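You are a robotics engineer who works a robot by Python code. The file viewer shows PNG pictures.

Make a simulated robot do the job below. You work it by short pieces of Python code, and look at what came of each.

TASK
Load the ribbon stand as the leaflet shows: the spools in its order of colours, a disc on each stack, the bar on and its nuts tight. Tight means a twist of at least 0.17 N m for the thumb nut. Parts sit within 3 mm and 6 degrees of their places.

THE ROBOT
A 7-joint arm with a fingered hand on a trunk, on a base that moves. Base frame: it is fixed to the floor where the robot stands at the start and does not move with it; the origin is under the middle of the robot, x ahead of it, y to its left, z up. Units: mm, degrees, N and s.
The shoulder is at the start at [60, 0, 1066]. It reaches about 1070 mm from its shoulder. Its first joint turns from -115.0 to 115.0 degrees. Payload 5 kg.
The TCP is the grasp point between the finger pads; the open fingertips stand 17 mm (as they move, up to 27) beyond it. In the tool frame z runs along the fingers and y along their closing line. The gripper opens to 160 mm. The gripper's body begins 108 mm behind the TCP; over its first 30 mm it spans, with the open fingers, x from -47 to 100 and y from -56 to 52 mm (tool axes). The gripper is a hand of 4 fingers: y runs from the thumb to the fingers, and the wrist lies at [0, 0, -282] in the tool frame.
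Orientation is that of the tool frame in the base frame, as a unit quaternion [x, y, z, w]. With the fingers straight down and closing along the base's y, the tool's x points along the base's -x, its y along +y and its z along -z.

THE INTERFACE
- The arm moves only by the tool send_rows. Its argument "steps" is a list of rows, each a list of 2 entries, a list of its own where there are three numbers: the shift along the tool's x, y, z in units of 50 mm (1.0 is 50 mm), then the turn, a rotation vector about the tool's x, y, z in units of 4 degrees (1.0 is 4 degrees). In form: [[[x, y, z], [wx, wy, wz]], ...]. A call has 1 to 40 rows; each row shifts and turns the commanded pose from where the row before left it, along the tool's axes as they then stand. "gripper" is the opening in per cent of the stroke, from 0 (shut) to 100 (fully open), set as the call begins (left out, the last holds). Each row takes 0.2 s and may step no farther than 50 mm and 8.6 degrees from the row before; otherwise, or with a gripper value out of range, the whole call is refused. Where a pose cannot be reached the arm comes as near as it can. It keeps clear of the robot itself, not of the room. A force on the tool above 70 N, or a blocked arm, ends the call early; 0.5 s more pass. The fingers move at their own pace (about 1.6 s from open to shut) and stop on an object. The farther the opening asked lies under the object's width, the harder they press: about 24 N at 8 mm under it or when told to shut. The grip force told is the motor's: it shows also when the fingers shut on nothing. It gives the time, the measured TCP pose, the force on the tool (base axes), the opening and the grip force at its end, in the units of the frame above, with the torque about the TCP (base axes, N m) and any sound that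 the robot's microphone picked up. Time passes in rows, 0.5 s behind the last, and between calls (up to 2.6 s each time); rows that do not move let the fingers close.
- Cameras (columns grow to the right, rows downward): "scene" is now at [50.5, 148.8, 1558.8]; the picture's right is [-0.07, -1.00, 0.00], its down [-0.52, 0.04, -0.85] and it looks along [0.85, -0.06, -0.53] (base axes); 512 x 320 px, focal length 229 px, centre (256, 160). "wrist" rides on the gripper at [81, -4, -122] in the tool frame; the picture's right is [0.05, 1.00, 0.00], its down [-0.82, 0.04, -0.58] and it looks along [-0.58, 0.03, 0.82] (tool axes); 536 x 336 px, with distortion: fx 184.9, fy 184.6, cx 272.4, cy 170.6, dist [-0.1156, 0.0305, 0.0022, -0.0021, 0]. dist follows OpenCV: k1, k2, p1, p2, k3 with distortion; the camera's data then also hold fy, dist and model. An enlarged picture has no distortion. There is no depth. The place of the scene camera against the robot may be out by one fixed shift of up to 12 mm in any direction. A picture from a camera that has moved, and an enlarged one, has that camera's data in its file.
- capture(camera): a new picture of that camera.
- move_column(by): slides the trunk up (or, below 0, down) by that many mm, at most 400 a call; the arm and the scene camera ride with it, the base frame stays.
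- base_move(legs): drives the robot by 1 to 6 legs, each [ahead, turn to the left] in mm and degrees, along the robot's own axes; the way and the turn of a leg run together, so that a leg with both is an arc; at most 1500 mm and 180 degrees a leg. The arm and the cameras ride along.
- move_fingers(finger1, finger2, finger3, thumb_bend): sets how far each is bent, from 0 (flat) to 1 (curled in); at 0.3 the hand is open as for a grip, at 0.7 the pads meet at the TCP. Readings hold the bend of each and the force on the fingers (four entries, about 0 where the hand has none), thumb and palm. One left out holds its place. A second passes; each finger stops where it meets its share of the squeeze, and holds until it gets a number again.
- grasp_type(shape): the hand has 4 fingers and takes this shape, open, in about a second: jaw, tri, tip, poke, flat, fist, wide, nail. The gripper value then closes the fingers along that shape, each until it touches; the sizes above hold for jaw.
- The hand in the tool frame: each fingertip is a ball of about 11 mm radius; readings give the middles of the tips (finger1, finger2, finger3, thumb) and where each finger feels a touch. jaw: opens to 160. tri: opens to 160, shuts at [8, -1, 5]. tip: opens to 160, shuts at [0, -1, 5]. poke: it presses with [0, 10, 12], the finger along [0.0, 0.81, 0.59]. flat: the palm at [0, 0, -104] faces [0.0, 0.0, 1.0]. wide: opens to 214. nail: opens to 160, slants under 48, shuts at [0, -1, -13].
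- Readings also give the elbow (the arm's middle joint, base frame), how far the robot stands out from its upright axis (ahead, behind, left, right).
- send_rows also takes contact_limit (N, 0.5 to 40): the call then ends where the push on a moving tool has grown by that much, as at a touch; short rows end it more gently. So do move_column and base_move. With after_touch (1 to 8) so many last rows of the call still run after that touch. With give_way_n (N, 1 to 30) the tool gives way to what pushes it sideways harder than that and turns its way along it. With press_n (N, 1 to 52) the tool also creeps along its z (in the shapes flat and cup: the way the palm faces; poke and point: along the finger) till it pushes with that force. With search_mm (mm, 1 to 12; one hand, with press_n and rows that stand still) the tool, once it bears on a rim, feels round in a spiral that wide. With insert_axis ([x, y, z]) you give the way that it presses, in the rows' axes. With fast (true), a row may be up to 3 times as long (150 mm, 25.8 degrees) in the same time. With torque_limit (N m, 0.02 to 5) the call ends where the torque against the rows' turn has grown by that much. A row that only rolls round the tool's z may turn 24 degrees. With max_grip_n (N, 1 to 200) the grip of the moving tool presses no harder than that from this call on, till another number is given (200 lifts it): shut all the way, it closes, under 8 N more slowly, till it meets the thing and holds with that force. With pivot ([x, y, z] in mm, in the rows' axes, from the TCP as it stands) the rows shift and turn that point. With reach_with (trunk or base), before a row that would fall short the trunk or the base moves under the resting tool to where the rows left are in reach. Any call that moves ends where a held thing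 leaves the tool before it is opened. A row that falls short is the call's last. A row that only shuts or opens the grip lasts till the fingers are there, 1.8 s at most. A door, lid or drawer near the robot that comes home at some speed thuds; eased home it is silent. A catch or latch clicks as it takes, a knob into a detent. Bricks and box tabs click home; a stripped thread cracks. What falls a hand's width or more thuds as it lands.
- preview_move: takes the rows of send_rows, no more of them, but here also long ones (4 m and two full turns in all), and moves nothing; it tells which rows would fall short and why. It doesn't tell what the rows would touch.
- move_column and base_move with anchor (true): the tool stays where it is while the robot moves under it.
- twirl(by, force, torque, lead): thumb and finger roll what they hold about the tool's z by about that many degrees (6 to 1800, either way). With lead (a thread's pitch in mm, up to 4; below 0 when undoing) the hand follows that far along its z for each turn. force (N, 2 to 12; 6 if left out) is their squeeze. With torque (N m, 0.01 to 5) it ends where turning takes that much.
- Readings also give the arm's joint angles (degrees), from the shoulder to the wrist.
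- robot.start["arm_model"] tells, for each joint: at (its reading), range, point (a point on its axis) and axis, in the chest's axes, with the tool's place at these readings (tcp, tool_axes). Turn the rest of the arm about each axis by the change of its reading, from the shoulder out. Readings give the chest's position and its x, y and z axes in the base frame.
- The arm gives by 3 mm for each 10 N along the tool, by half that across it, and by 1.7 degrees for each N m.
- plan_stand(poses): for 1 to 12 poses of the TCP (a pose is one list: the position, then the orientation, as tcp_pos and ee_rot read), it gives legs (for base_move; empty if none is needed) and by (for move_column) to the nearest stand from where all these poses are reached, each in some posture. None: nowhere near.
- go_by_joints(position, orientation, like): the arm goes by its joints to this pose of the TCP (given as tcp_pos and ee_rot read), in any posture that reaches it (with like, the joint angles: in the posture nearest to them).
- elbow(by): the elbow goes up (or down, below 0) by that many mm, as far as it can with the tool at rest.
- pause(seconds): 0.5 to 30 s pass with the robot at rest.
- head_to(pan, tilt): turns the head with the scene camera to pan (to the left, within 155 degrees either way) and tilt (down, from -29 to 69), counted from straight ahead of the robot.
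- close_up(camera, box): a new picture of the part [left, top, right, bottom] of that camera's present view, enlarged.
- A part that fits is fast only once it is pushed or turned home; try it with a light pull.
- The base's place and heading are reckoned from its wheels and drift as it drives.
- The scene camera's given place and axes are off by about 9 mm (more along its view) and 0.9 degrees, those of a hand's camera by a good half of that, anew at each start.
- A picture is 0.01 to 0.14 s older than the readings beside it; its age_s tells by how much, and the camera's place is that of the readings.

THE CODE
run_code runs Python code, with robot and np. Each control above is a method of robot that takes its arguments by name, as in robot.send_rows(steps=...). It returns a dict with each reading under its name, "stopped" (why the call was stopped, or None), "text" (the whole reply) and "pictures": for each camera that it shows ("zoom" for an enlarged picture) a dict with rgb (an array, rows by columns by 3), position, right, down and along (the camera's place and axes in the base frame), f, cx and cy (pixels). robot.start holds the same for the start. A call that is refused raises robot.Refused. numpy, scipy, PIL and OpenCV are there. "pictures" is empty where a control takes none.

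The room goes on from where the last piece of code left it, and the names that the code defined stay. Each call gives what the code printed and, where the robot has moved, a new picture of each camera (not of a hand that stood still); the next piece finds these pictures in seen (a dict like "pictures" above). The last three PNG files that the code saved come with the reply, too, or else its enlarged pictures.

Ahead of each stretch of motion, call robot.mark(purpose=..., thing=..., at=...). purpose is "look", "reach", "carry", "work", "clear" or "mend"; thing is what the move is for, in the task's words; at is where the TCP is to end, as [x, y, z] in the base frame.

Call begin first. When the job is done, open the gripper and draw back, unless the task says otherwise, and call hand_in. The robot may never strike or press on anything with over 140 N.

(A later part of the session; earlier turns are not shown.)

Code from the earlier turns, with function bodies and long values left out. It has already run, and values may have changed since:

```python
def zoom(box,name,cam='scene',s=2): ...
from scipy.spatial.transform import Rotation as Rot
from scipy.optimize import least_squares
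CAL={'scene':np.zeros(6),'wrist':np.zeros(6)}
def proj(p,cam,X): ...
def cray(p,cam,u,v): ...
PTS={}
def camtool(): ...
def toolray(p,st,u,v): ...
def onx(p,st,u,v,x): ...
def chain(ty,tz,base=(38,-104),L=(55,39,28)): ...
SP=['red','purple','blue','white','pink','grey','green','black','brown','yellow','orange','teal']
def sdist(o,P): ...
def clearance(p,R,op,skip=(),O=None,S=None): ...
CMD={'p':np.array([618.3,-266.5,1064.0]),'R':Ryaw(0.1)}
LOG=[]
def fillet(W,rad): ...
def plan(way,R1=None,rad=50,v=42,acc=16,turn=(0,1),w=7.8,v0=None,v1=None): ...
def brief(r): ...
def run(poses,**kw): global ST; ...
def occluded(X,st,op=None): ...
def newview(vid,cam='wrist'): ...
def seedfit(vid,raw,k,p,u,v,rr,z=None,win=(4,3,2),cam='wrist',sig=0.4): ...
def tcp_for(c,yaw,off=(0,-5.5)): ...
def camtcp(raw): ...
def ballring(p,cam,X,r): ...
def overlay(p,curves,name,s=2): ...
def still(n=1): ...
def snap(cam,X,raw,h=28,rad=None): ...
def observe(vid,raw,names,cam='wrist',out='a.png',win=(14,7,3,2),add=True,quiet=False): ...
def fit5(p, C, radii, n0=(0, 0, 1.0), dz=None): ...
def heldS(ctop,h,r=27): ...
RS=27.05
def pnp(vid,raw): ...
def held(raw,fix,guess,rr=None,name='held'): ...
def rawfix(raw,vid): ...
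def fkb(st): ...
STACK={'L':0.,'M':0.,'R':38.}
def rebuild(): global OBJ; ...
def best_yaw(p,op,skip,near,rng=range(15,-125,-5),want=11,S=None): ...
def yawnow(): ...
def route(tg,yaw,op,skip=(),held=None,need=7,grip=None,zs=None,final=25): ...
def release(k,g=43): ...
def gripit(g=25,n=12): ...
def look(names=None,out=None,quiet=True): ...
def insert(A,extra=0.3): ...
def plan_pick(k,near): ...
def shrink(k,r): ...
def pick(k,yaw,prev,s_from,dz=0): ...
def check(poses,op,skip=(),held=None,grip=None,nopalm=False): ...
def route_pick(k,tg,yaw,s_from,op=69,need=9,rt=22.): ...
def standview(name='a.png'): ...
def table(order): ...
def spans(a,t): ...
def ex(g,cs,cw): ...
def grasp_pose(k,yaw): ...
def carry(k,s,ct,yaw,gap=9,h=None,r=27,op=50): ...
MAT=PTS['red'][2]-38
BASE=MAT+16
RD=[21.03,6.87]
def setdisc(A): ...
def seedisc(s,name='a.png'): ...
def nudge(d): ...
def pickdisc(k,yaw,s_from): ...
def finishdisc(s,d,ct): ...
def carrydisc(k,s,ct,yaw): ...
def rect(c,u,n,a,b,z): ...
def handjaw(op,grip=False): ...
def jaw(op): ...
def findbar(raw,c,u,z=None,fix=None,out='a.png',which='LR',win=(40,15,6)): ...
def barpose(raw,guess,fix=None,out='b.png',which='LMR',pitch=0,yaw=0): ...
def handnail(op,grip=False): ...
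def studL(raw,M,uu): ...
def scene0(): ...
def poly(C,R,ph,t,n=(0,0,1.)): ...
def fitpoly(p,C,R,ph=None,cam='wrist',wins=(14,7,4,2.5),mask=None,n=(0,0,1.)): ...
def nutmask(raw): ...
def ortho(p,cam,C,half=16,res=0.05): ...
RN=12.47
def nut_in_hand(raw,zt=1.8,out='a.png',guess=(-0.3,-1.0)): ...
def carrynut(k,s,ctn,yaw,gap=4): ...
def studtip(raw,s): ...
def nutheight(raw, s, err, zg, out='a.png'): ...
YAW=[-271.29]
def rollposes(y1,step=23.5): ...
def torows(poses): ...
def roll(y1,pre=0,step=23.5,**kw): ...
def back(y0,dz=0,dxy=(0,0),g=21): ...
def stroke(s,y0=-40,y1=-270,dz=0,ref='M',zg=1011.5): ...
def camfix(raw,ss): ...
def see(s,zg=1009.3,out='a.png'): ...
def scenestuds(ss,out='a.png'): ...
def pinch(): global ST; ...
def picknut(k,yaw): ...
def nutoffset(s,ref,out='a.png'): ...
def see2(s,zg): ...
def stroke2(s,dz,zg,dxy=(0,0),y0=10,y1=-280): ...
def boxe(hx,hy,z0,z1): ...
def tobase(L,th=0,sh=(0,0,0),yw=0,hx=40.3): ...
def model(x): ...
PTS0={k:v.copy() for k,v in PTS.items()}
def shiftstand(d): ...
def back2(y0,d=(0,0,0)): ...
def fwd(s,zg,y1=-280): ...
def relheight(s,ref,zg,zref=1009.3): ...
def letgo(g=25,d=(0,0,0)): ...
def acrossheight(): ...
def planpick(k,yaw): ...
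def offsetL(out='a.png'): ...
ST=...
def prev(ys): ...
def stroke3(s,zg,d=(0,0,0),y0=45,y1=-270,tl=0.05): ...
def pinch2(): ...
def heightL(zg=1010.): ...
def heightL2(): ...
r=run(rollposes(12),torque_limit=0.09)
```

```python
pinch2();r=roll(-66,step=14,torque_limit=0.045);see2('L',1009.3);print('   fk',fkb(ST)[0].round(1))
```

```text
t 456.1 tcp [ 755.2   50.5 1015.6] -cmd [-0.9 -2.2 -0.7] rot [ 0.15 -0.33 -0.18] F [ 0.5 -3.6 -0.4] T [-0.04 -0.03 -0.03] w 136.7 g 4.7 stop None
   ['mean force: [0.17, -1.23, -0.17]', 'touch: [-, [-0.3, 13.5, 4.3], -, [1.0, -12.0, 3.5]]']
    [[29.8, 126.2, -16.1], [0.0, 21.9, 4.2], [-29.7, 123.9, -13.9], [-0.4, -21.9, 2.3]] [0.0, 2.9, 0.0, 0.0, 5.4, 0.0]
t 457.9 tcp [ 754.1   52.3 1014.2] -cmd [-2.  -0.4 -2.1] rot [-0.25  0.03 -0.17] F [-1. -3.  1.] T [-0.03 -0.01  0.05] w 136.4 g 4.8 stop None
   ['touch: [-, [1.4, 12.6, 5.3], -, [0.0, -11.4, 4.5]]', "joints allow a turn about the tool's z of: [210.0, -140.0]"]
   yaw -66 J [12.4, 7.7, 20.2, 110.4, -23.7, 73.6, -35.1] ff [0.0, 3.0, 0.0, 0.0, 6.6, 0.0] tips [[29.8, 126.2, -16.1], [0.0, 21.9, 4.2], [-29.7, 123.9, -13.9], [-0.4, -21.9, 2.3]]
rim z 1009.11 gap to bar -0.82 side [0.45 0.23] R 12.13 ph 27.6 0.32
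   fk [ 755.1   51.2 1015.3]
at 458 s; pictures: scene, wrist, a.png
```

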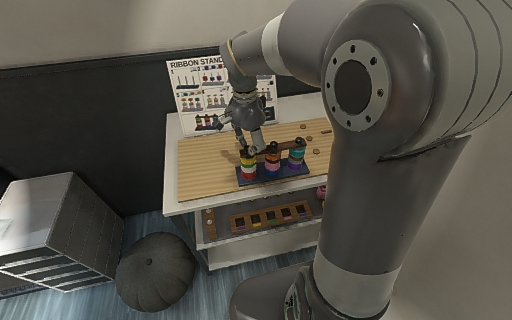

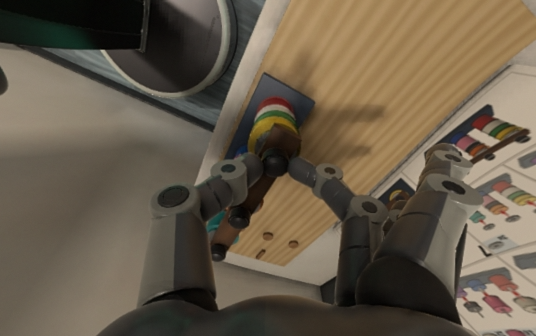

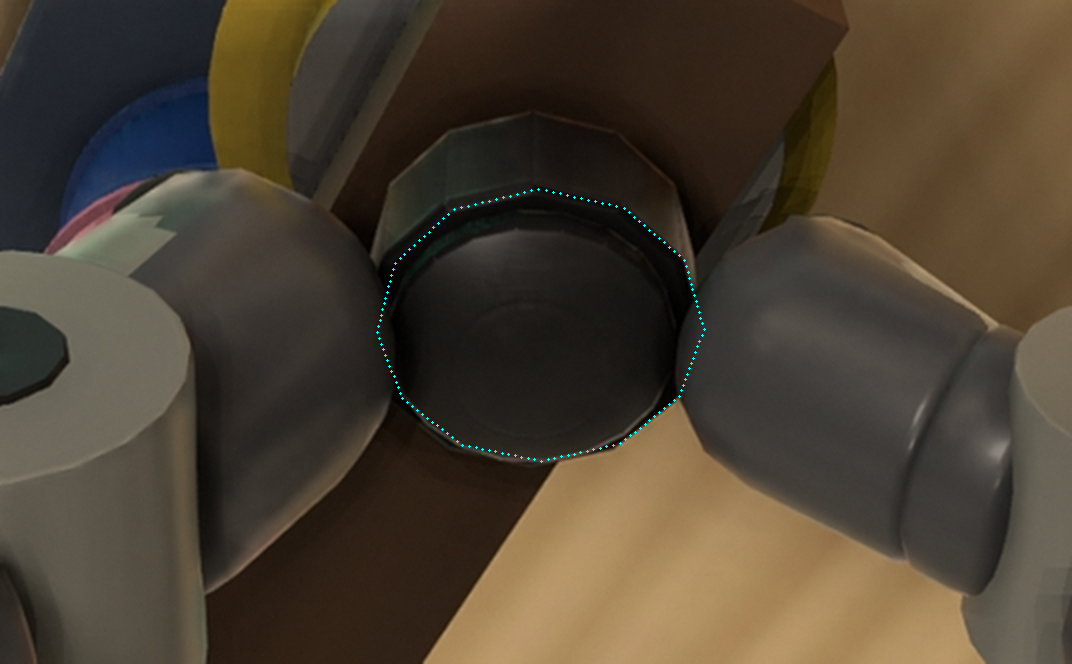

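```python
letgo(24,(0,-0.2,-2.5))
r=run(still(4),gripper=0,max_grip_n=26);print(r['fingertips'],r['finger forces'],fkb(ST)[0]);see2('L',1009.3)
assert np.linalg.norm(r['wrist_force'])<5 and min(r['finger forces'][1],r['finger forces'][4])>15 and all(t is None or t[2]<9 for t in r['touch'])
r=roll(-90,step=2.5,torque_limit=0.25);print(r['wrist_torque'],r['touch']);see2('L',1009.3)
```

```text
t 459.6 tcp [ 755.4   53.  1013.2] -cmd [-0.7  0.5 -0.6] rot [-0.16 -0.03  0.08] F [0.1 0.6 0.2] T [-0.01 -0.03 -0.02] w 37.4 g 0.0 stop None
   ["joints allow a turn about the tool's z of: [210.0, -140.0]"]
   open [0.2, 29.6, 5.9] [-0.2, -30.6, 4.5] [0.0, 0.1, 0.0, 0.0, 0.0, 0.0]
t 461.5 tcp [ 754.9   52.1 1013.6] -cmd [-1.2 -0.4 -0.2] rot [-0.16 -0.03  0.08] F [-2.1  0.1 -0.5] T [ 0.02 -0.02 -0.02] w 22.1 g 24.1 stop None
   ['mean force: [-0.49, -0.34, 0.27]', 'touch: [-, [0.4, 12.0, 5.2], -, [-1.3, -12.8, 2.9]]', "joints allow a turn about the tool's z of: [210.0, -140.0]"]
[[30.6, 105.7, 0.2], [-0.4, 19.5, 5.4], [-30.1, 105.4, 0.3], [0.1, -21.5, 3.1]] [0.0, 20.8, 0.0, 0.0, 21.7, 0.1] [ 755.35   52.52 1012.7 ]
rim z 1010.34 gap to bar 0.41 side [0.92 0.47] R 12.09 ph 28.8 0.31
t 464.7 tcp [ 754.9   52.  1013.7] -cmd [-1.2 -0.5 -0.1] rot [ 0.08 -0.24  0.32] F [-0.8  0.5  0.2] T [-0.04 -0.06  0.21] w 21.5 g 24.1 stop None
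   ['touch: [-, [-0.4, 13.1, 5.1], -, [-0.2, -11.9, 2.7]]', "joints allow a turn about the tool's z of: [180.0, -160.0]"]
   yaw -90 J [10.5, 7.6, 18.2, 110.9, -22.7, 72.5, -11.5] ff [0.0, 21.3, 0.0, 0.1, 22.0, 0.1] tips [[29.7, 98.7, 3.0], [-0.4, 19.5, 5.4], [-30.6, 94.9, 4.9], [0.1, -21.5, 3.1]]
[-0.04, -0.06, 0.21] [None, [-0.4, 13.1, 5.1], None, [-0.2, -11.9, 2.7]]
rim z 1009.56 gap to bar -0.38 side [0.13 0.01] R 12.11 ph 9.3 0.35
at 465 s; pictures: scene, wrist, a.png
```

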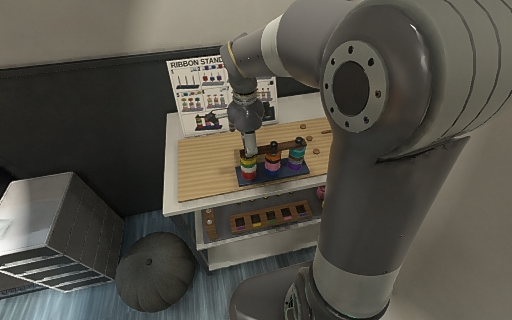

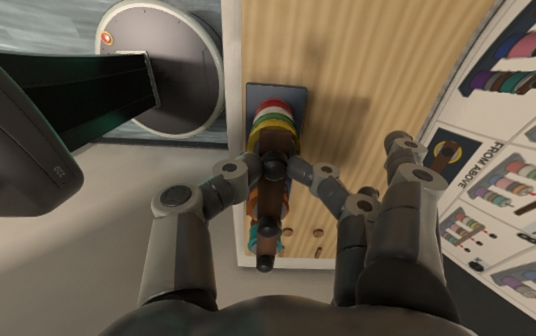

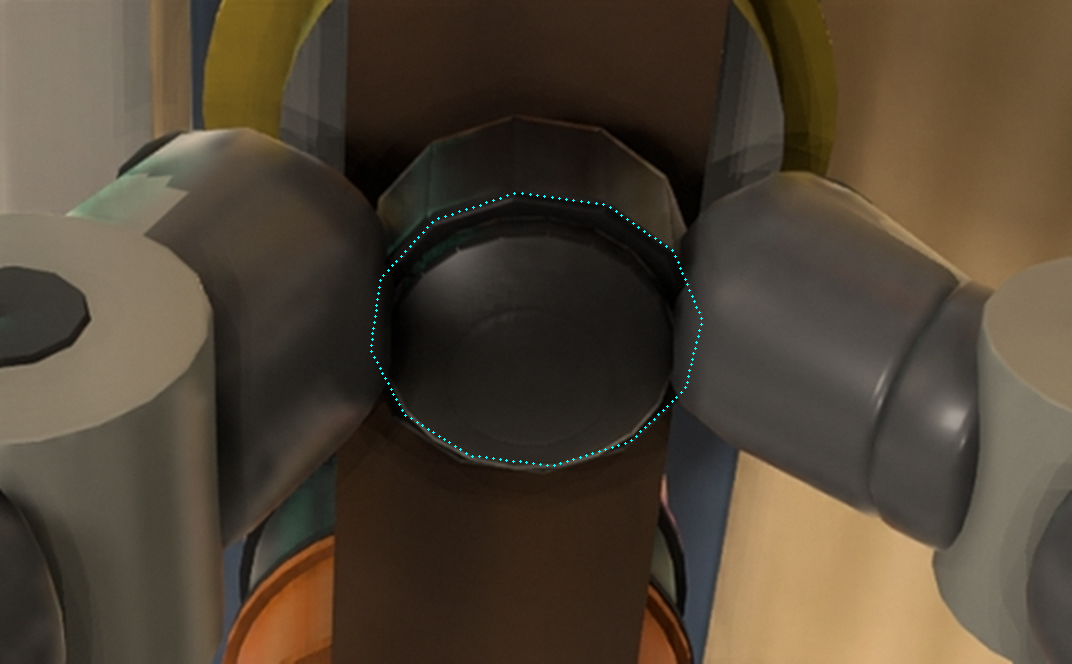

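```python
r=roll(-93,step=1.5);print(r['wrist_torque'],r['touch']);see2('L',1009.3)
```

```text
t 465.3 tcp [ 754.9   52.  1013.8] -cmd [-1.2 -0.5 -0. ] rot [ 0.07 -0.41  0.41] F [ 0.3 -0.5 -0.1] T [ 0.02 -0.01  0.2 ] w 21.5 g 23.8 stop None
   ['touch: [-, [-0.1, 13.1, 4.5], -, [-0.6, -12.4, 2.4]]', "joints allow a turn about the tool's z of: [180.0, -170.0]"]
   yaw -93 J [10.3, 7.5, 18.0, 111.0, -22.7, 72.4, -8.7] ff [0.1, 21.3, 0.0, 0.0, 21.6, 0.0] tips [[29.7, 98.7, 3.0], [-0.4, 19.5, 5.4], [-30.6, 94.9, 4.9], [0.1, -21.5, 3.1]]
[0.02, -0.01, 0.2] [None, [-0.1, 13.1, 4.5], None, [-0.6, -12.4, 2.4]]
rim z 1010.88 gap to bar 0.94 side [0.35 0.01] R 12.15 ph 6.8 0.36
at 465 s; pictures: scene, wrist, a.png
```

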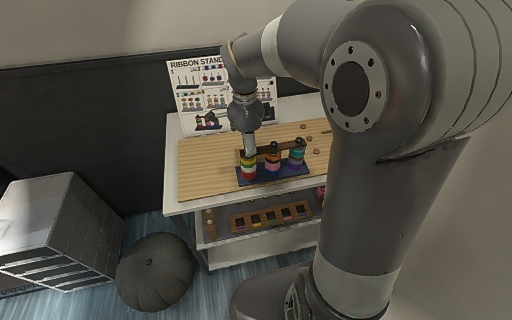

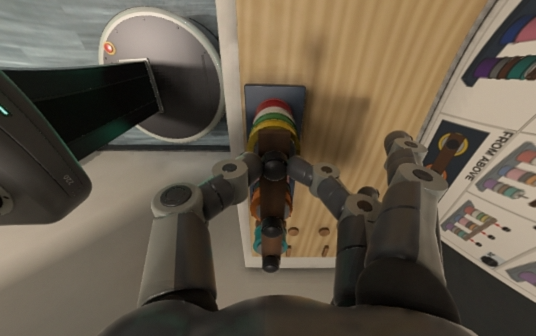

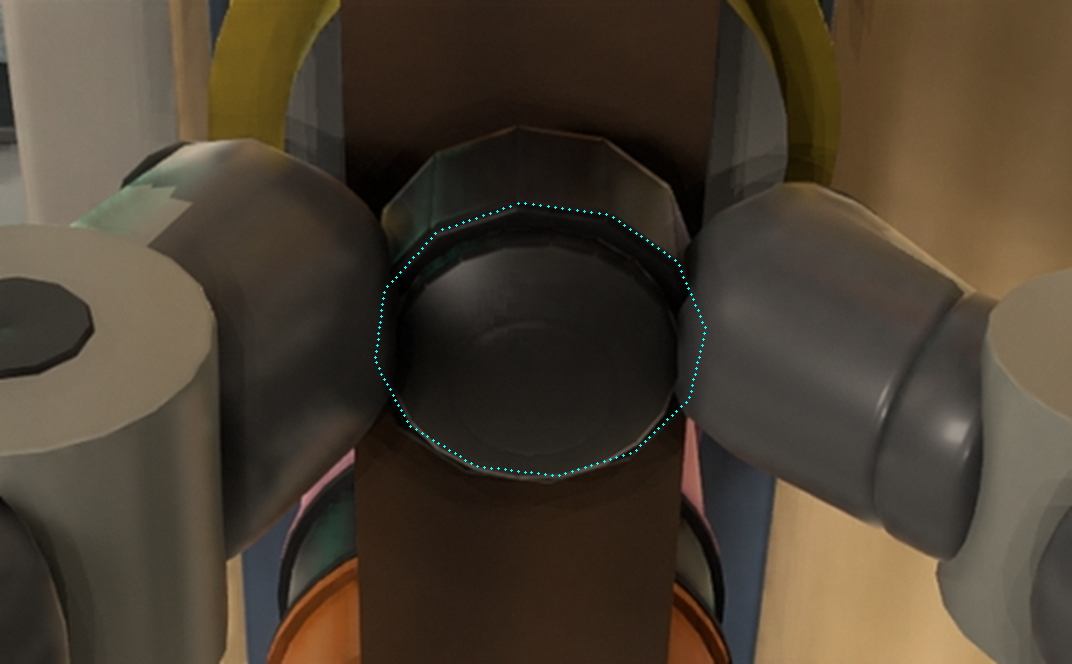

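```python
T=[robot.pause(seconds=0.5)['wrist_torque'][2] for i in range(3)];print(T,np.mean(T))
for p,R,d in LOG:
    if d.get('gripper_force',0)>15 and 1005<p[2]<1020 and d.get('shape')=='tip':
        print(d['clock'],p.round(1),round(np.degrees(np.arctan2(*R.apply([0,1,0])[[1,0]]))-90,1),d['wrist_force'],d['wrist_torque'],d.get('touch'),d['finger forces'])
```

```text
[0.17, 0.19, 0.15] 0.17
288.1 [ 744.4 -135.6 1012.5] -240.0 [-1.1, 0.8, -0.5] [-0.1, 0.26, -0.15] [None, [4.6, 17.1, 14.7], None, [0.0, -12.5, 3.7]] [0.0, 19.8, 0.0, 0.1, 20.0, 0.0]
289.2 [ 744.4 -135.6 1012.5] -252.0 [-0.5, 0.1, 0.3] [-0.06, 0.07, 0.16] [None, [0.5, 12.1, 5.7], None, [-0.3, -12.6, 3.4]] [0.0, 21.7, 0.2, 0.1, 22.0, 0.0]
290.7 [ 744.4 -135.6 1012.5] -260.0 [-0.8, -0.8, -2.9] [-0.02, 0.07, 0.22] [None, [-0.2, 12.0, 5.4], None, [0.4, -12.7, 2.8]] [0.0, 21.7, 0.0, 0.0, 21.1, 0.0]
363.0 [ 753.6  -32.6 1013.5] -261.0 [0.9, 0.4, 0.0] [0.0, 0.01, 0.01] [None, [0.0, 13.2, 5.2], None, [-0.2, -11.7, 3.0]] [0.1, 20.7, 0.0, 0.0, 21.5, 0.0]
364.9 [ 753.6  -32.6 1013.5] 77.0 [2.4, 2.0, 0.0] [0.02, 0.04, -0.01] [None, [0.0, 13.5, 5.2], None, [-0.1, -11.5, 3.2]] [0.1, 20.8, 0.1, 0.0, 22.8, 0.0]
378.8 [ 753.6  -32.8 1013.6] -258.0 [0.9, -1.2, -0.3] [-0.01, 0.02, 0.02] [None, [-0.9, 11.6, 5.0], None, [-0.5, -12.5, 3.1]] [0.0, 20.3, 0.0, 0.0, 20.9, 0.0]
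381.0 [ 753.6  -32.8 1013.6] 82.0 [0.0, -1.3, -0.3] [0.01, 0.01, 0.18] [None, [0.0, 12.1, 5.0], None, [0.4, -13.3, 3.0]] [0.0, 21.3, 0.0, 0.0, 21.1, 0.0]
381.8 [ 753.6  -32.8 1013.6] 77.0 [-0.3, -0.2, 0.0] [0.02, -0.01, 0.22] [None, [-0.3, 11.5, 4.8], None, [0.0, -11.7, 2.7]] [0.1, 21.4, 0.0, 0.0, 21.3, 0.1]
437.4 [ 756.1   52.7 1013.7] -236.0 [-0.8, 0.2, 0.6] [-0.02, 0.04, 0.0] [None, [-0.4, 12.8, 5.0], None, [0.7, -11.5, 3.3]] [0.1, 20.5, 0.1, 0.0, 20.3, 0.1]
440.3 [ 756.1   52.7 1013.7] -269.0 [-1.0, -0.3, 0.2] [0.02, 0.06, 0.0] [None, [0.1, 12.8, 6.5], None, [0.3, -11.7, 3.6]] [0.0, 20.8, 0.0, 0.0, 20.5, 0.0]
461.5 [ 756.1   52.5 1013.8] -66.0 [-2.1, 0.1, -0.5] [0.02, -0.02, -0.02] [None, [0.4, 12.0, 5.2], None, [-1.3, -12.8, 2.9]] [0.0, 20.8, 0.0, 0.0, 21.7, 0.1]
464.7 [ 756.1   52.5 1013.8] -90.0 [-0.8, 0.5, 0.2] [-0.04, -0.06, 0.21] [None, [-0.4, 13.1, 5.1], None, [-0.2, -11.9, 2.7]] [0.0, 21.3, 0.0, 0.1, 22.0, 0.1]
465.3 [ 756.1   52.5 1013.8] -93.0 [0.3, -0.5, -0.1] [0.02, -0.01, 0.2] [None, [-0.1, 13.1, 4.5], None, [-0.6, -12.4, 2.4]] [0.1, 21.3, 0.0, 0.0, 21.6, 0.0]
at 467 s; pictures: scene, wrist
```

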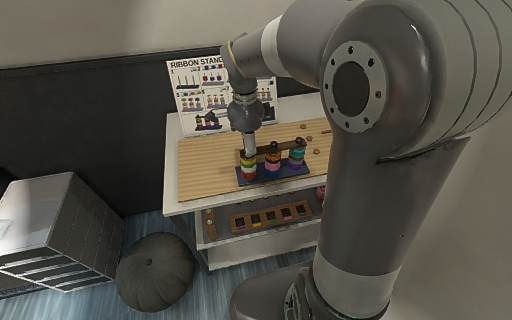

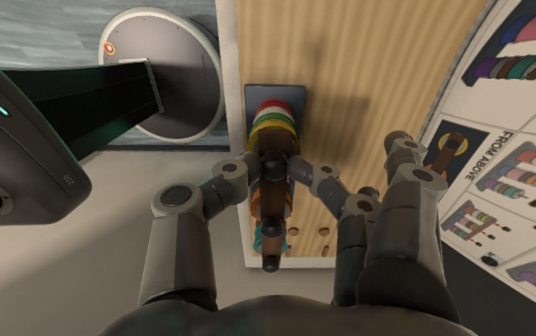

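```python
r=roll(-100,step=2.4,torque_limit=0.15);T=[r['wrist_torque'][2]];see2('L',1009.3)
for i in range(4): T.append(robot.pause(seconds=0.5)['wrist_torque'][2])
print(T);see2('L',1009.3)
tz=np.array([d['wrist_torque'] for p,R,d in LOG if d.get('gripper_force',0)<0.5 and not d.get('touch')]);print(len(tz),tz.mean(0).round(4),tz.std(0).round(4))
```

```text
t 468.0 tcp [ 755.    52.1 1013.8] -cmd [-1.1 -0.4 -0. ] rot [ 0.13 -0.34  0.67] F [-0.7  0.6 -0.4] T [ 0.   -0.06  0.19] w 21.4 g 24.4 stop None
   ['touch: [-, [-0.2, 13.3, 5.6], -, [0.1, -12.1, 4.4]]', "joints allow a turn about the tool's z of: [170.0, -170.0]"]
   yaw -100 J [9.8, 7.4, 17.4, 111.0, -22.5, 72.3, -2.0] ff [0.1, 21.3, 0.0, 0.0, 21.8, 0.0] tips [[29.7, 98.7, 3.0], [-0.4, 19.5, 5.4], [-30.6, 94.9, 4.9], [0.1, -21.5, 3.1]]
rim z 1009.05 gap to bar -0.88 side [-0.39  0.04] R 12.05 ph 1.0 0.36
[0.19, 0.23, 0.25, 0.25, 0.24]
rim z 1009.07 gap to bar -0.87 side [-0.38  0.04] R 12.05 ph 0.7 0.36
76 [-0. -0.  0.] [0.02 0.02 0.02]
at 470 s; pictures: scene, wrist, a.png
```

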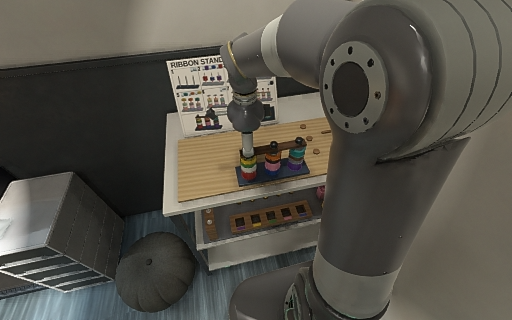

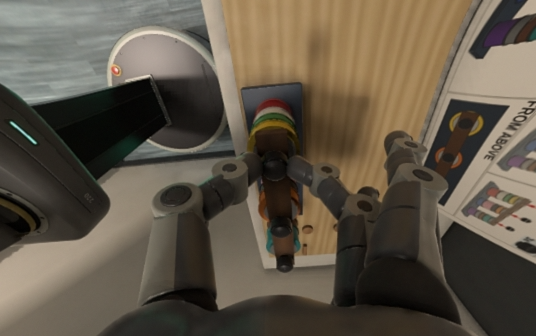

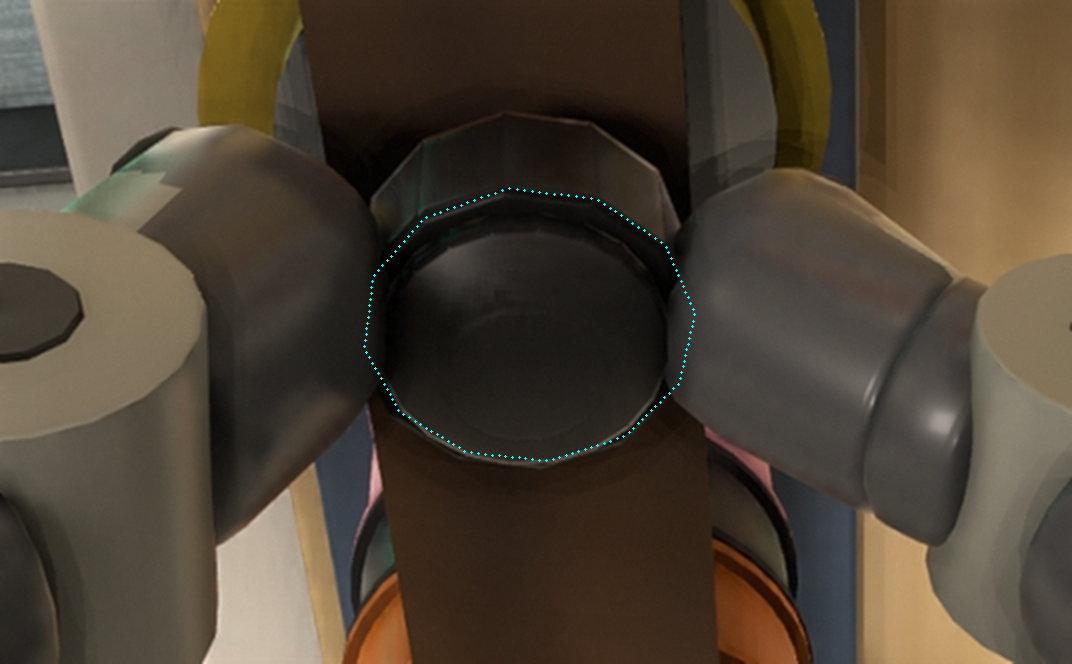

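```python
for p,R,d in LOG:
    if 240<d['clock']<295:
        print(d['clock'],p.round(1),round(np.degrees(np.arctan2(*R.apply([0,1,0])[[1,0]]))-90,1),'act',round(np.degrees(np.arctan2(*Rot.from_quat(d['ee_rot']).apply([0,1,0])[[1,0]]))-90,1),d['tcp_pos'][2],d['wrist_force'],d['wrist_torque'],d.get('touch'),d['finger forces'],d['stopped'])
```

```text
241.8 [ 744.4 -135.6 1015.6] -40.0 act -39.6 1013.9 [0.1, -0.5, 0.0] [-0.02, 0.01, 0.01] None [0.0, 0.1, 0.0, 0.0, 0.1, 0.0] None
245.8 [ 744.4 -135.6 1015.6] -270.0 act 90.0 1013.6 [-0.2, 0.8, -0.6] [-0.01, 0.01, -0.03] [None, [1.6, 13.2, 6.1], None, [-1.4, -12.1, 3.8]] [0.1, 5.1, 0.1, 0.1, 4.4, 0.0] None
249.6 [ 744.4 -135.6 1015. ] -40.0 act -39.5 1014.4 [-0.5, -0.8, 0.6] [0.0, -0.03, -0.02] None [0.0, 0.0, 0.1, 0.0, 0.0, 0.1] None
253.4 [ 744.4 -135.6 1015. ] -270.0 act 89.7 1013.1 [-0.2, 0.3, -0.1] [-0.02, 0.03, -0.02] [None, [0.4, 11.7, 6.0], None, [0.0, -12.6, 3.9]] [0.1, 5.0, 0.1, 0.0, 5.3, 0.0] None
257.2 [ 744.4 -135.6 1015. ] -40.0 act -39.6 1013.4 [0.1, -0.4, -0.1] [-0.01, 0.04, -0.03] None [0.0, 0.0, 0.0, 0.0, 0.1, 0.0] None
260.8 [ 744.4 -135.6 1015. ] -270.0 act 89.8 1013.9 [0.6, 1.8, 0.4] [-0.02, 0.05, -0.01] [None, [-0.5, 12.1, 5.9], None, [0.5, -12.9, 3.9]] [0.0, 4.1, 0.1, 0.0, 5.0, 0.0] None
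264.7 [ 744.4 -135.6 1015. ] -40.0 act -39.5 1013.6 [-0.4, 0.0, 0.2] [0.01, 0.03, 0.0] None [0.0, 0.0, 0.0, 0.0, 0.0, 0.0] None
268.5 [ 744.4 -135.6 1015. ] -270.0 act 89.9 1014.5 [-0.9, -0.1, -0.3] [0.05, 0.04, 0.07] [None, [0.0, 12.1, 6.0], None, [0.4, -11.6, 4.0]] [0.0, 5.6, 0.0, 0.1, 4.5, 0.1] None
272.3 [ 744.4 -135.6 1015. ] -40.0 act -39.3 1014.1 [0.3, -1.1, 0.0] [0.0, -0.02, 0.03] None [0.0, 0.0, 0.0, 0.0, 0.0, 0.0] None
275.8 [ 744.4 -135.6 1015. ] -270.0 act -270.0 1014.2 [-0.4, -1.1, -0.1] [-0.01, -0.01, 0.06] [None, [0.1, 11.7, 5.8], None, [0.3, -13.3, 4.2]] [0.1, 5.5, 0.1, 0.1, 5.2, 0.0] None
279.7 [ 744.4 -135.6 1015. ] -40.0 act -39.5 1015.5 [-0.3, -0.5, 0.0] [-0.02, -0.03, 0.01] None [0.0, 0.0, 0.1, 0.1, 0.0, 0.1] None
283.6 [ 744.4 -135.6 1015. ] -270.0 act 90.0 1014.0 [-0.8, -3.0, 0.8] [-0.01, 0.05, 0.05] [None, [0.7, 13.5, 6.4], None, [-1.5, -12.4, 3.8]] [0.0, 5.5, 0.1, 0.0, 4.5, 0.0] None
285.9 [ 744.4 -135.6 1012.5] -240.0 act -239.9 1011.8 [0.5, 0.0, 0.6] [-0.02, 0.0, 0.01] None [0.0, 0.1, 0.0, 0.1, 0.1, 0.0] None
288.1 [ 744.4 -135.6 1012.5] -240.0 act -240.4 1011.4 [-1.1, 0.8, -0.5] [-0.1, 0.26, -0.15] [None, [4.6, 17.1, 14.7], None, [0.0, -12.5, 3.7]] [0.0, 19.8, 0.0, 0.1, 20.0, 0.0] None
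289.2 [ 744.4 -135.6 1012.5] -252.0 act -251.6 1012.4 [-0.5, 0.1, 0.3] [-0.06, 0.07, 0.16] [None, [0.5, 12.1, 5.7], None, [-0.3, -12.6, 3.4]] [0.0, 21.7, 0.2, 0.1, 22.0, 0.0] None
290.7 [ 744.4 -135.6 1012.5] -260.0 act -259.4 1012.7 [-0.8, -0.8, -2.9] [-0.02, 0.07, 0.22] [None, [-0.2, 12.0, 5.4], None, [0.4, -12.7, 2.8]] [0.0, 21.7, 0.0, 0.0, 21.1, 0.0] None
292.9 [ 744.4 -135.6 1012.5] -260.0 act -259.7 1011.2 [0.1, -0.3, 0.3] [0.0, -0.02, -0.03] None [0.0, 0.1, 0.1, 0.0, 0.1, 0.1] None
at 470 s; pictures: none, as the robot has not moved
```

```python
def retighten_go(s,yaw):
    robot.mark(purpose='clear',thing='thumb nut',at=[float(x) for x in CMD['p']]);letgo(26)
    tg=np.r_[PTS['p'+s+'t'][:2]+[0.3,0],1013.9];ps=plan([(CMD['p']+tg)/2+[0,0,3],tg],yaw,rad=[30],v=22,acc=8,turn=(0,0.9),v1=2);print(len(ps))
    robot.mark(purpose='reach',thing='thumb nut',at=[float(x) for x in tg])
    r=run(ps);YAW[0]=yaw;assert r['stopped'] is None and max(r['finger forces'])<0.8
    robot.mark(purpose='work',thing='thumb nut',at=[float(x) for x in tg])
    r=run(still(4),gripper=0,max_grip_n=26);print(r['fingertips'],r['finger forces'],fkb(ST)[0]);see2(s,1009.3)
    assert np.linalg.norm(r['wrist_force'])<5 and min(r['finger forces'][1],r['finger forces'][4])>15 and all(t is None or t[2]<9 for t in r['touch'])
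retighten_go('M',-84)
r=roll(-96,step=2.4,torque_limit=0.28);T=[r['wrist_torque'][2]]+[robot.pause(seconds=0.5)['wrist_torque'][2] for i in range(3)];print(T,np.mean(T));see2('M',1009.3)
```

```text
t 471.8 tcp [ 756.1   52.9 1014.5] -cmd [0.  0.4 0.7] rot [ 0.21 -0.42  0.34] F [ 0.2 -1.   0.5] T [ 0.02 -0.01  0.  ] w 41.9 g 0.0 stop None
   ['mean force: [-0.19, -0.13, -0.45]', "joints allow a turn about the tool's z of: [170.0, -170.0]"]
   open [0.1, 30.7, 6.0] [0.3, -32.7, 4.0] [0.0, 0.0, 0.1, 0.0, 0.1, 0.0]
7
t 473.6 tcp [ 754.5  -32.8 1015.1] -cmd [ 0.4 -0.2  1.2] rot [ 0.25 -0.07  0.16] F [ 0.2 -0.3 -0.1] T [0.01 0.   0.02] w 41.9 g 0.2 stop None
   ["joints allow a turn about the tool's z of: [200.0, -140.0]"]
t 475.9 tcp [ 754.   -32.5 1014.9] -cmd [-0.1  0.1  1. ] rot [ 0.09 -0.08  0.16] F [-1.7  0.3 -0.2] T [-0.03  0.01 -0.05] w 21.1 g 24.0 stop None
   ['mean force: [-0.7, 0.06, 0.21]', 'touch: [-, [0.1, 12.2, 4.8], -, [-1.9, -12.5, 3.9]]', "joints allow a turn about the tool's z of: [200.0, -140.0]"]
[[29.4, 97.5, 3.3], [0.1, 18.9, 4.9], [-31.0, 97.1, 3.0], [-0.4, -21.5, 3.9]] [0.0, 20.4, 0.0, 0.0, 21.9, 0.0] [ 753.84  -32.59 1014.36]
rim z 1008.0 gap to bar -1.94 side [1.33 0.21] R 11.98 ph 29.6 0.35
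t 477.6 tcp [ 753.4  -32.5 1015. ] -cmd [-0.7  0.1  1.1] rot [ 0.14 -0.33  0.32] F [ 0.3  2.  -0.5] T [ 0.   -0.01  0.23] w 21.3 g 23.7 stop None
   ['touch: [-, [0.0, 11.8, 5.0], -, [-0.4, -13.1, 4.3]]', "joints allow a turn about the tool's z of: [190.0, -160.0]"]
   yaw -96 J [16.3, 6.8, 12.5, 111.3, -21.7, 72.8, -17.6] ff [0.0, 21.9, 0.0, 0.0, 21.6, 0.1] tips [[30.5, 94.8, 5.5], [0.1, 18.9, 4.9], [-30.3, 95.2, 4.2], [-0.4, -21.5, 3.9]]
[0.23, 0.24, 0.21, 0.22] 0.22499999999999998
rim z 1009.02 gap to bar -0.92 side [ 0.42 -0.02] R 11.96 ph 19.1 0.31
at 479 s; pictures: scene, wrist, a.png
```

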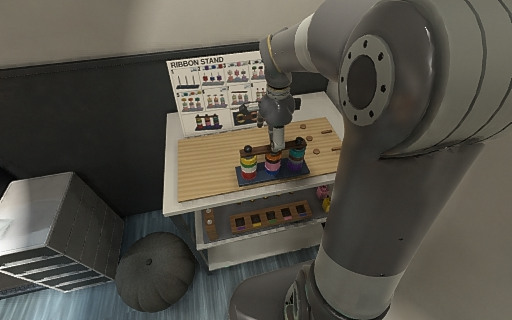

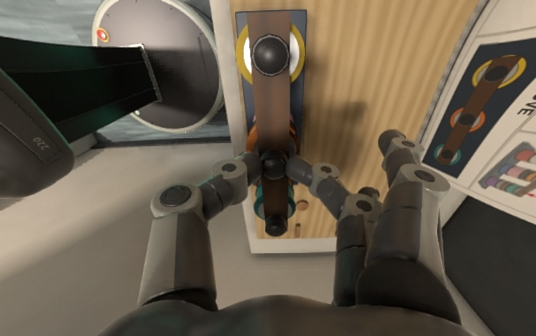

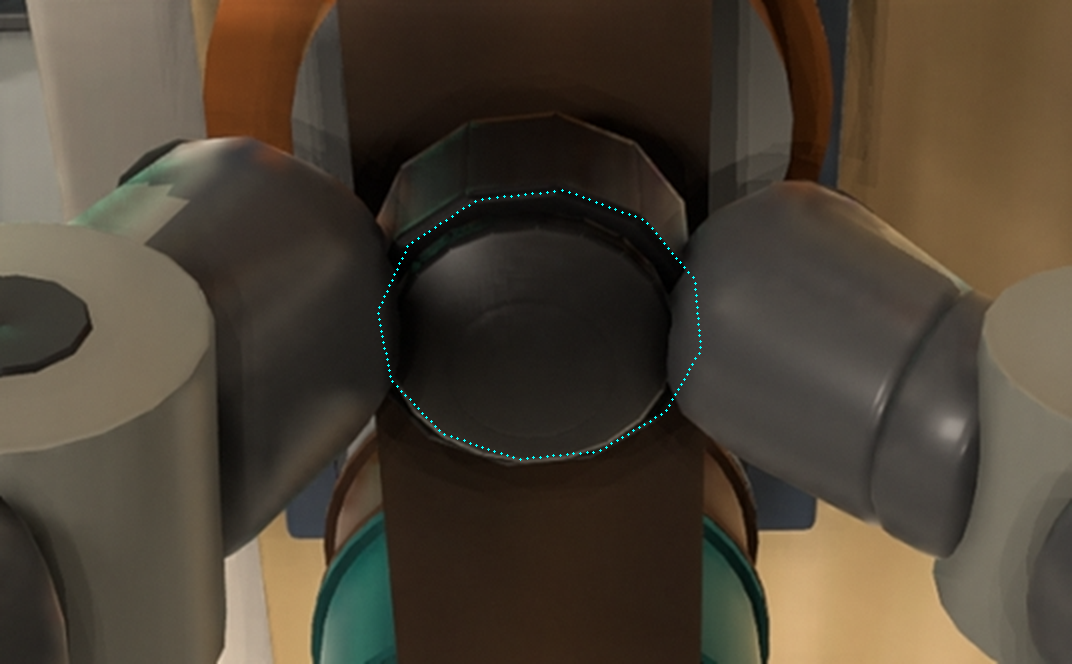

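```python
retighten_go('R',-84)
r=roll(-97,step=2.4,torque_limit=0.28);T=[r['wrist_torque'][2]]+[robot.pause(seconds=0.5)['wrist_torque'][2] for i in range(3)];print(T,np.mean(T));see2('R',1009.3)
```

```text
t 481.1 tcp [ 753.5  -32.8 1013.8] -cmd [-0.6 -0.2 -0.1] rot [ 0.15 -0.17 -0.  ] F [ 0.2 -0.2  0.1] T [0.01 0.   0.01] w 42.8 g 0.1 stop None
   ['mean force: [0.09, 0.47, -0.07]', "joints allow a turn about the tool's z of: [190.0, -160.0]"]
   open [0.3, 30.7, 6.1] [0.4, -33.1, 4.1] [0.1, 0.0, 0.1, 0.0, 0.0, 0.0]
7
t 482.8 tcp [ 751.2 -117.8 1012.8] -cmd [-1.  -0.1 -1.1] rot [ 0.01 -0.16 -0.16] F [ 0.2 -0.3 -0.5] T [ 0.03 -0.01 -0.02] w 42.8 g 0.1 stop None
   ["joints allow a turn about the tool's z of: [210.0, -130.0]"]
t 484.9 tcp [ 751.7 -118.  1013.3] -cmd [-0.5 -0.3 -0.6] rot [-0.07 -0.25 -0.16] F [-1.  -0.2 -0.7] T [ 0.02  0.   -0.05] w 22.0 g 23.1 stop None
   ['mean force: [-0.21, -0.08, 0.05]', 'touch: [-, [0.7, 11.6, 6.1], -, [-0.7, -13.4, 3.0]]', "joints allow a turn about the tool's z of: [210.0, -130.0]"]
[[30.0, 104.1, -0.3], [0.5, 19.6, 4.7], [-30.3, 104.8, 0.1], [0.7, -22.0, 3.1]] [0.0, 20.3, 0.0, 0.1, 21.2, 0.1] [ 751.95 -117.76 1012.37]
rim z 1008.94 gap to bar -1.0 side [0.02 0.  ] R 12.63 ph 6.6 0.27
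t 487.3 tcp [ 751.8 -118.1 1013.6] -cmd [-0.4 -0.4 -0.3] rot [ 0.08 -0.09  0.19] F [-2.5  0.6 -2. ] T [0.02 0.   0.15] w 21.7 g 24.1 stop None
   ['touch: [-, [0.1, 11.1, 4.4], -, [0.1, -13.0, 2.8]]', "joints allow a turn about the tool's z of: [200.0, -150.0]"]
   yaw -97 J [21.9, 8.6, 7.4, 109.3, -21.4, 73.0, -27.4] ff [0.1, 19.1, 0.1, 0.1, 22.6, 0.0] tips [[30.3, 96.5, 3.5], [0.5, 19.4, 4.3], [-30.5, 94.9, 4.2], [0.7, -22.0, 3.1]]
[0.15, 0.17, 0.16, 0.16] 0.16
rim z 1008.28 gap to bar -1.66 side [ 0.21 -0.02] R 12.37 ph 29.0 0.38
at 489 s; pictures: scene, wrist, a.png
```

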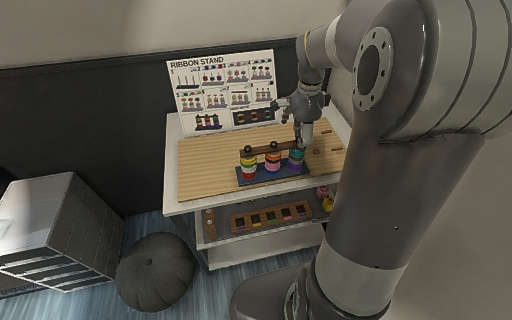

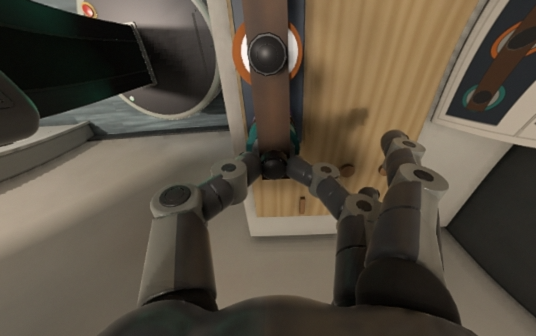

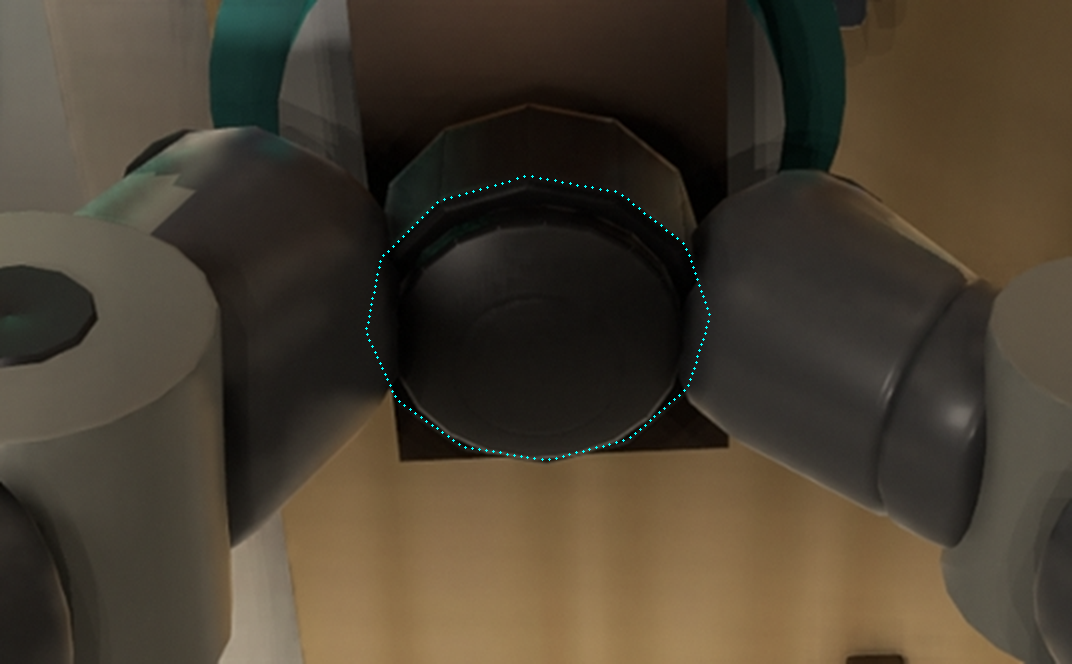

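```python
r=roll(-109,step=2.4,torque_limit=0.15);T=[r['wrist_torque'][2]]+[robot.pause(seconds=0.5)['wrist_torque'][2] for i in range(3)];print(T,np.mean(T));see2('R',1009.3)
```

```text
t 490.1 tcp [ 751.8 -118.1 1013.8] -cmd [-0.4 -0.4 -0.1] rot [ 0.13 -0.19  0.61] F [-2.1  0.  -3.1] T [-0.01 -0.03  0.23] w 21.6 g 24.5 stop None
   ['touch: [-, [-0.1, 12.3, 4.6], -, [0.2, -13.6, 3.0]]', "joints allow a turn about the tool's z of: [190.0, -160.0]"]
   yaw -109 J [21.0, 8.6, 6.3, 109.2, -21.2, 73.1, -16.1] ff [0.1, 20.2, 0.0, 0.0, 21.6, 0.1] tips [[30.3, 96.5, 3.5], [0.5, 19.4, 4.3], [-30.5, 94.9, 4.2], [0.7, -22.0, 3.1]]
[0.23, 0.2, 0.22, 0.24] 0.2225
rim z 1009.75 gap to bar -0.18 side [-0.7  0.2] R 12.73 ph 20.2 0.31
at 492 s; pictures: scene, wrist, a.png
```

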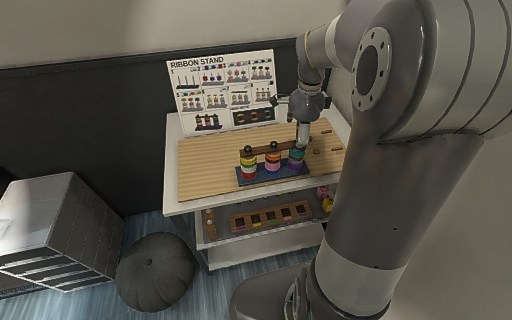

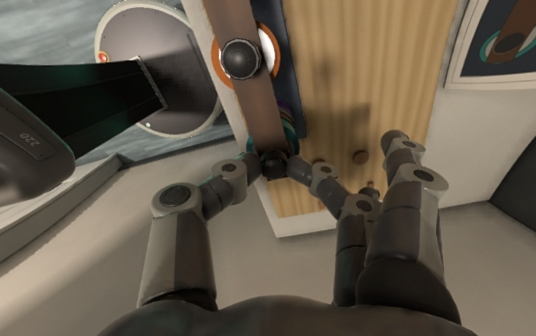

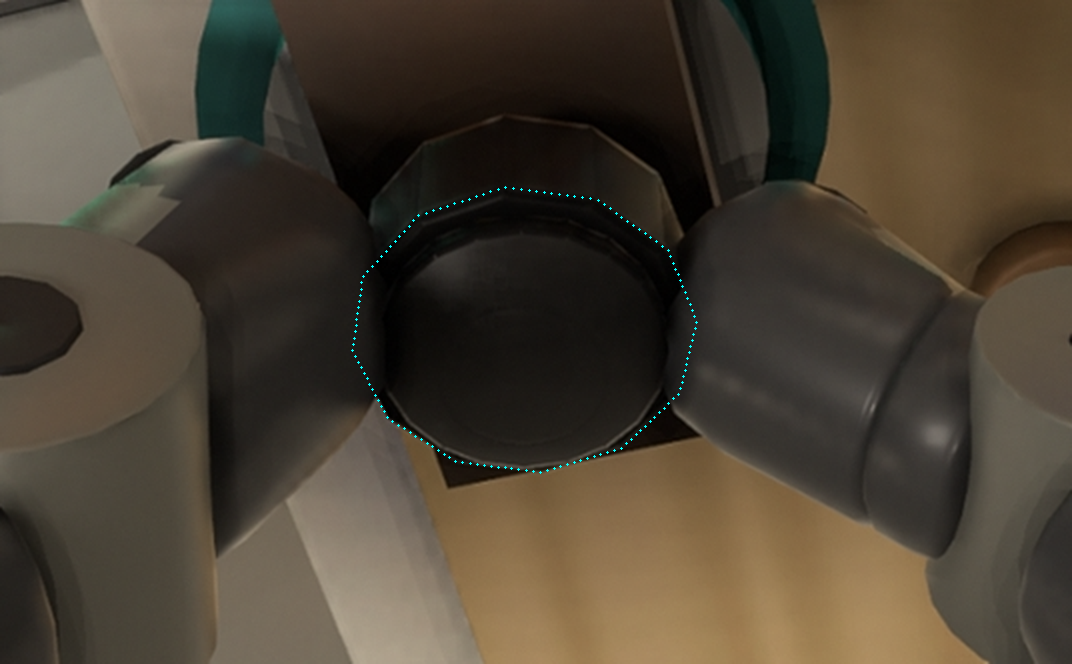

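```python
tg=np.array([690.,-125,1140]);robot.mark(purpose='clear',thing='thumb nut',at=[float(x) for x in tg])
letgo(26);p0=CMD['p'].copy()
ps=plan([p0+[0,0,65],tg],None,rad=[45],v=36,acc=11,v1=4);print(np.array([p for p,_ in ps]).round(0).tolist())
r=run(ps,gripper=100);print(r['fingertips'],r['finger forces'])
zoom([222,128,326,193],'a.png','scene');zoom([165,45,280,145],'b.png','scene')
```

```text
t 493.1 tcp [ 751.  -118.1 1014.9] -cmd [-1.2 -0.4  1. ] rot [ 0.13 -0.19  0.2 ] F [ 0.   0.4 -1. ] T [ 0.04 -0.02  0.01] w 41.9 g 0.0 stop None
   ['mean force: [-0.43, 0.07, -1.44]', "joints allow a turn about the tool's z of: [190.0, -160.0]"]
   open [-0.5, 31.6, 5.5] [0.2, -32.9, 4.0] [0.0, 0.0, 0.0, 0.1, 0.0, 0.1]
[[752.0, -118.0, 1025.0], [752.0, -118.0, 1046.0], [744.0, -119.0, 1077.0], [726.0, -121.0, 1105.0], [708.0, -123.0, 1123.0], [696.0, -124.0, 1134.0], [690.0, -125.0, 1140.0]]
t 495.6 tcp [ 690.3 -124.9 1140.7] -cmd [0.3 0.1 0.7] rot [ 0.13 -0.19  0.2 ] F [-0.6 -0.1 -1.2] T [ 0.02 -0.03 -0.06] w 158.5 g 0.0 stop None
   ["joints allow a turn about the tool's z of: [200.0, -140.0]"]
[[30.0, 125.0, -13.7], [0.4, 90.7, 5.7], [-30.0, 124.8, -15.1], [-0.3, -93.1, 4.6]] [0.0, 0.1, 0.0, 0.1, 0.1, 0.0]
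at 496 s; pictures: scene, wrist, a.png, b.png
```

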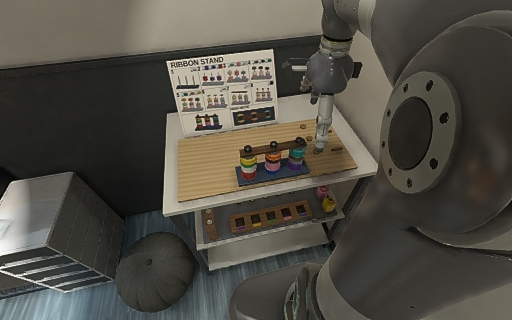

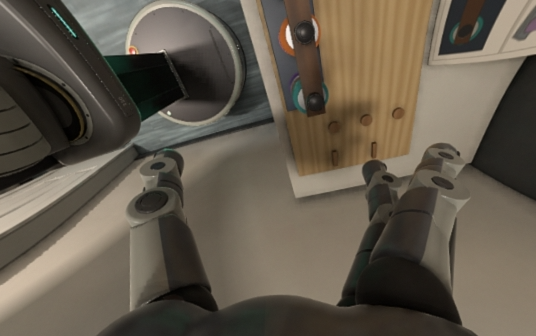

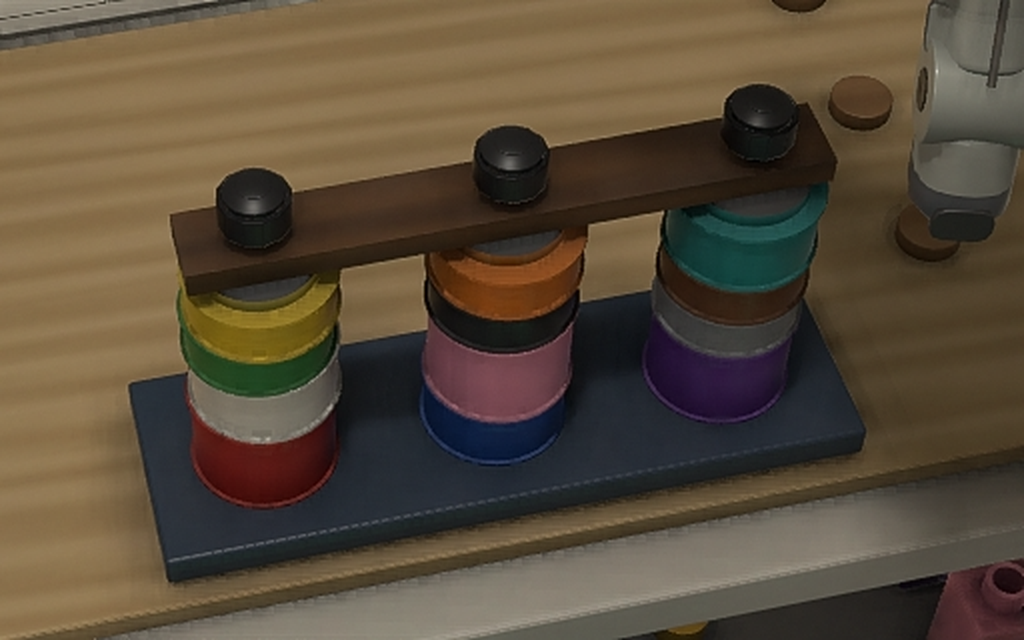

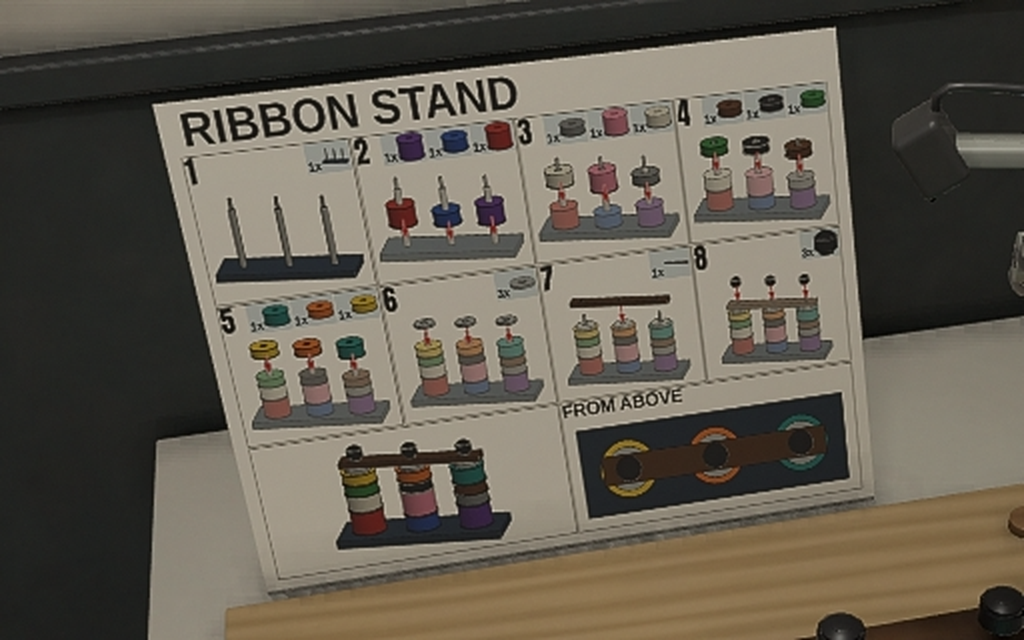

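```python
print(SP, RS if 'RS' in globals() else None, RD, STACK)
qs=robot.close_up(camera='scene',box=[232,135,316,188])['pictures']['zoom'];qs['fix']=np.r_[CAL['shift'],0,0,0]
cols={'L':['red','white','green','yellow'],'M':['blue','pink','black','orange'],'R':['purple','grey','brown','teal']}
t=np.linspace(np.pi*0.45,np.pi*1.45,26);cur=[]
for s,cs in cols.items():
    z=BASE
    for c in [None]+cs:
        if c: z+=round(PTS0[c][2]-MAT)
        cur.append(proj(qs,'scene',np.r_[PTS['p'+s+'b'][:2],z]+27*np.c_[np.cos(t),np.sin(t),0*t]))
    print(s,z)
overlay(qs,cur,'a.png')
raw=robot.capture(camera='wrist')['pictures']['wrist'];qw=robot.close_up(camera='wrist',box=[205,2,405,127])['pictures']['zoom'];t=np.linspace(0,6.28,50);cur=[]
for s in 'MR':
    for rr_,z in ((27,z),(float(np.ravel(RD)[0]),BASE+STACK[s]),(12.5,1009.3)): cur.append(proj(qw,'wrist',np.r_[PTS['p'+s+'b'][:2],z]+rr_*np.c_[np.cos(t),np.sin(t),0*t]))
    z=BASE+100
overlay(qw,cur,'b.png')
```

```text
['red', 'purple', 'blue', 'white', 'pink', 'grey', 'green', 'black', 'brown', 'yellow', 'orange', 'teal'] 27.05 [21.03, 6.87] {'L': 105.0, 'M': 105.0, 'R': 105.0}
L 976.710620841088
M 976.710620841088
R 976.710620841088
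at 496 s; pictures: a.png, b.png
```

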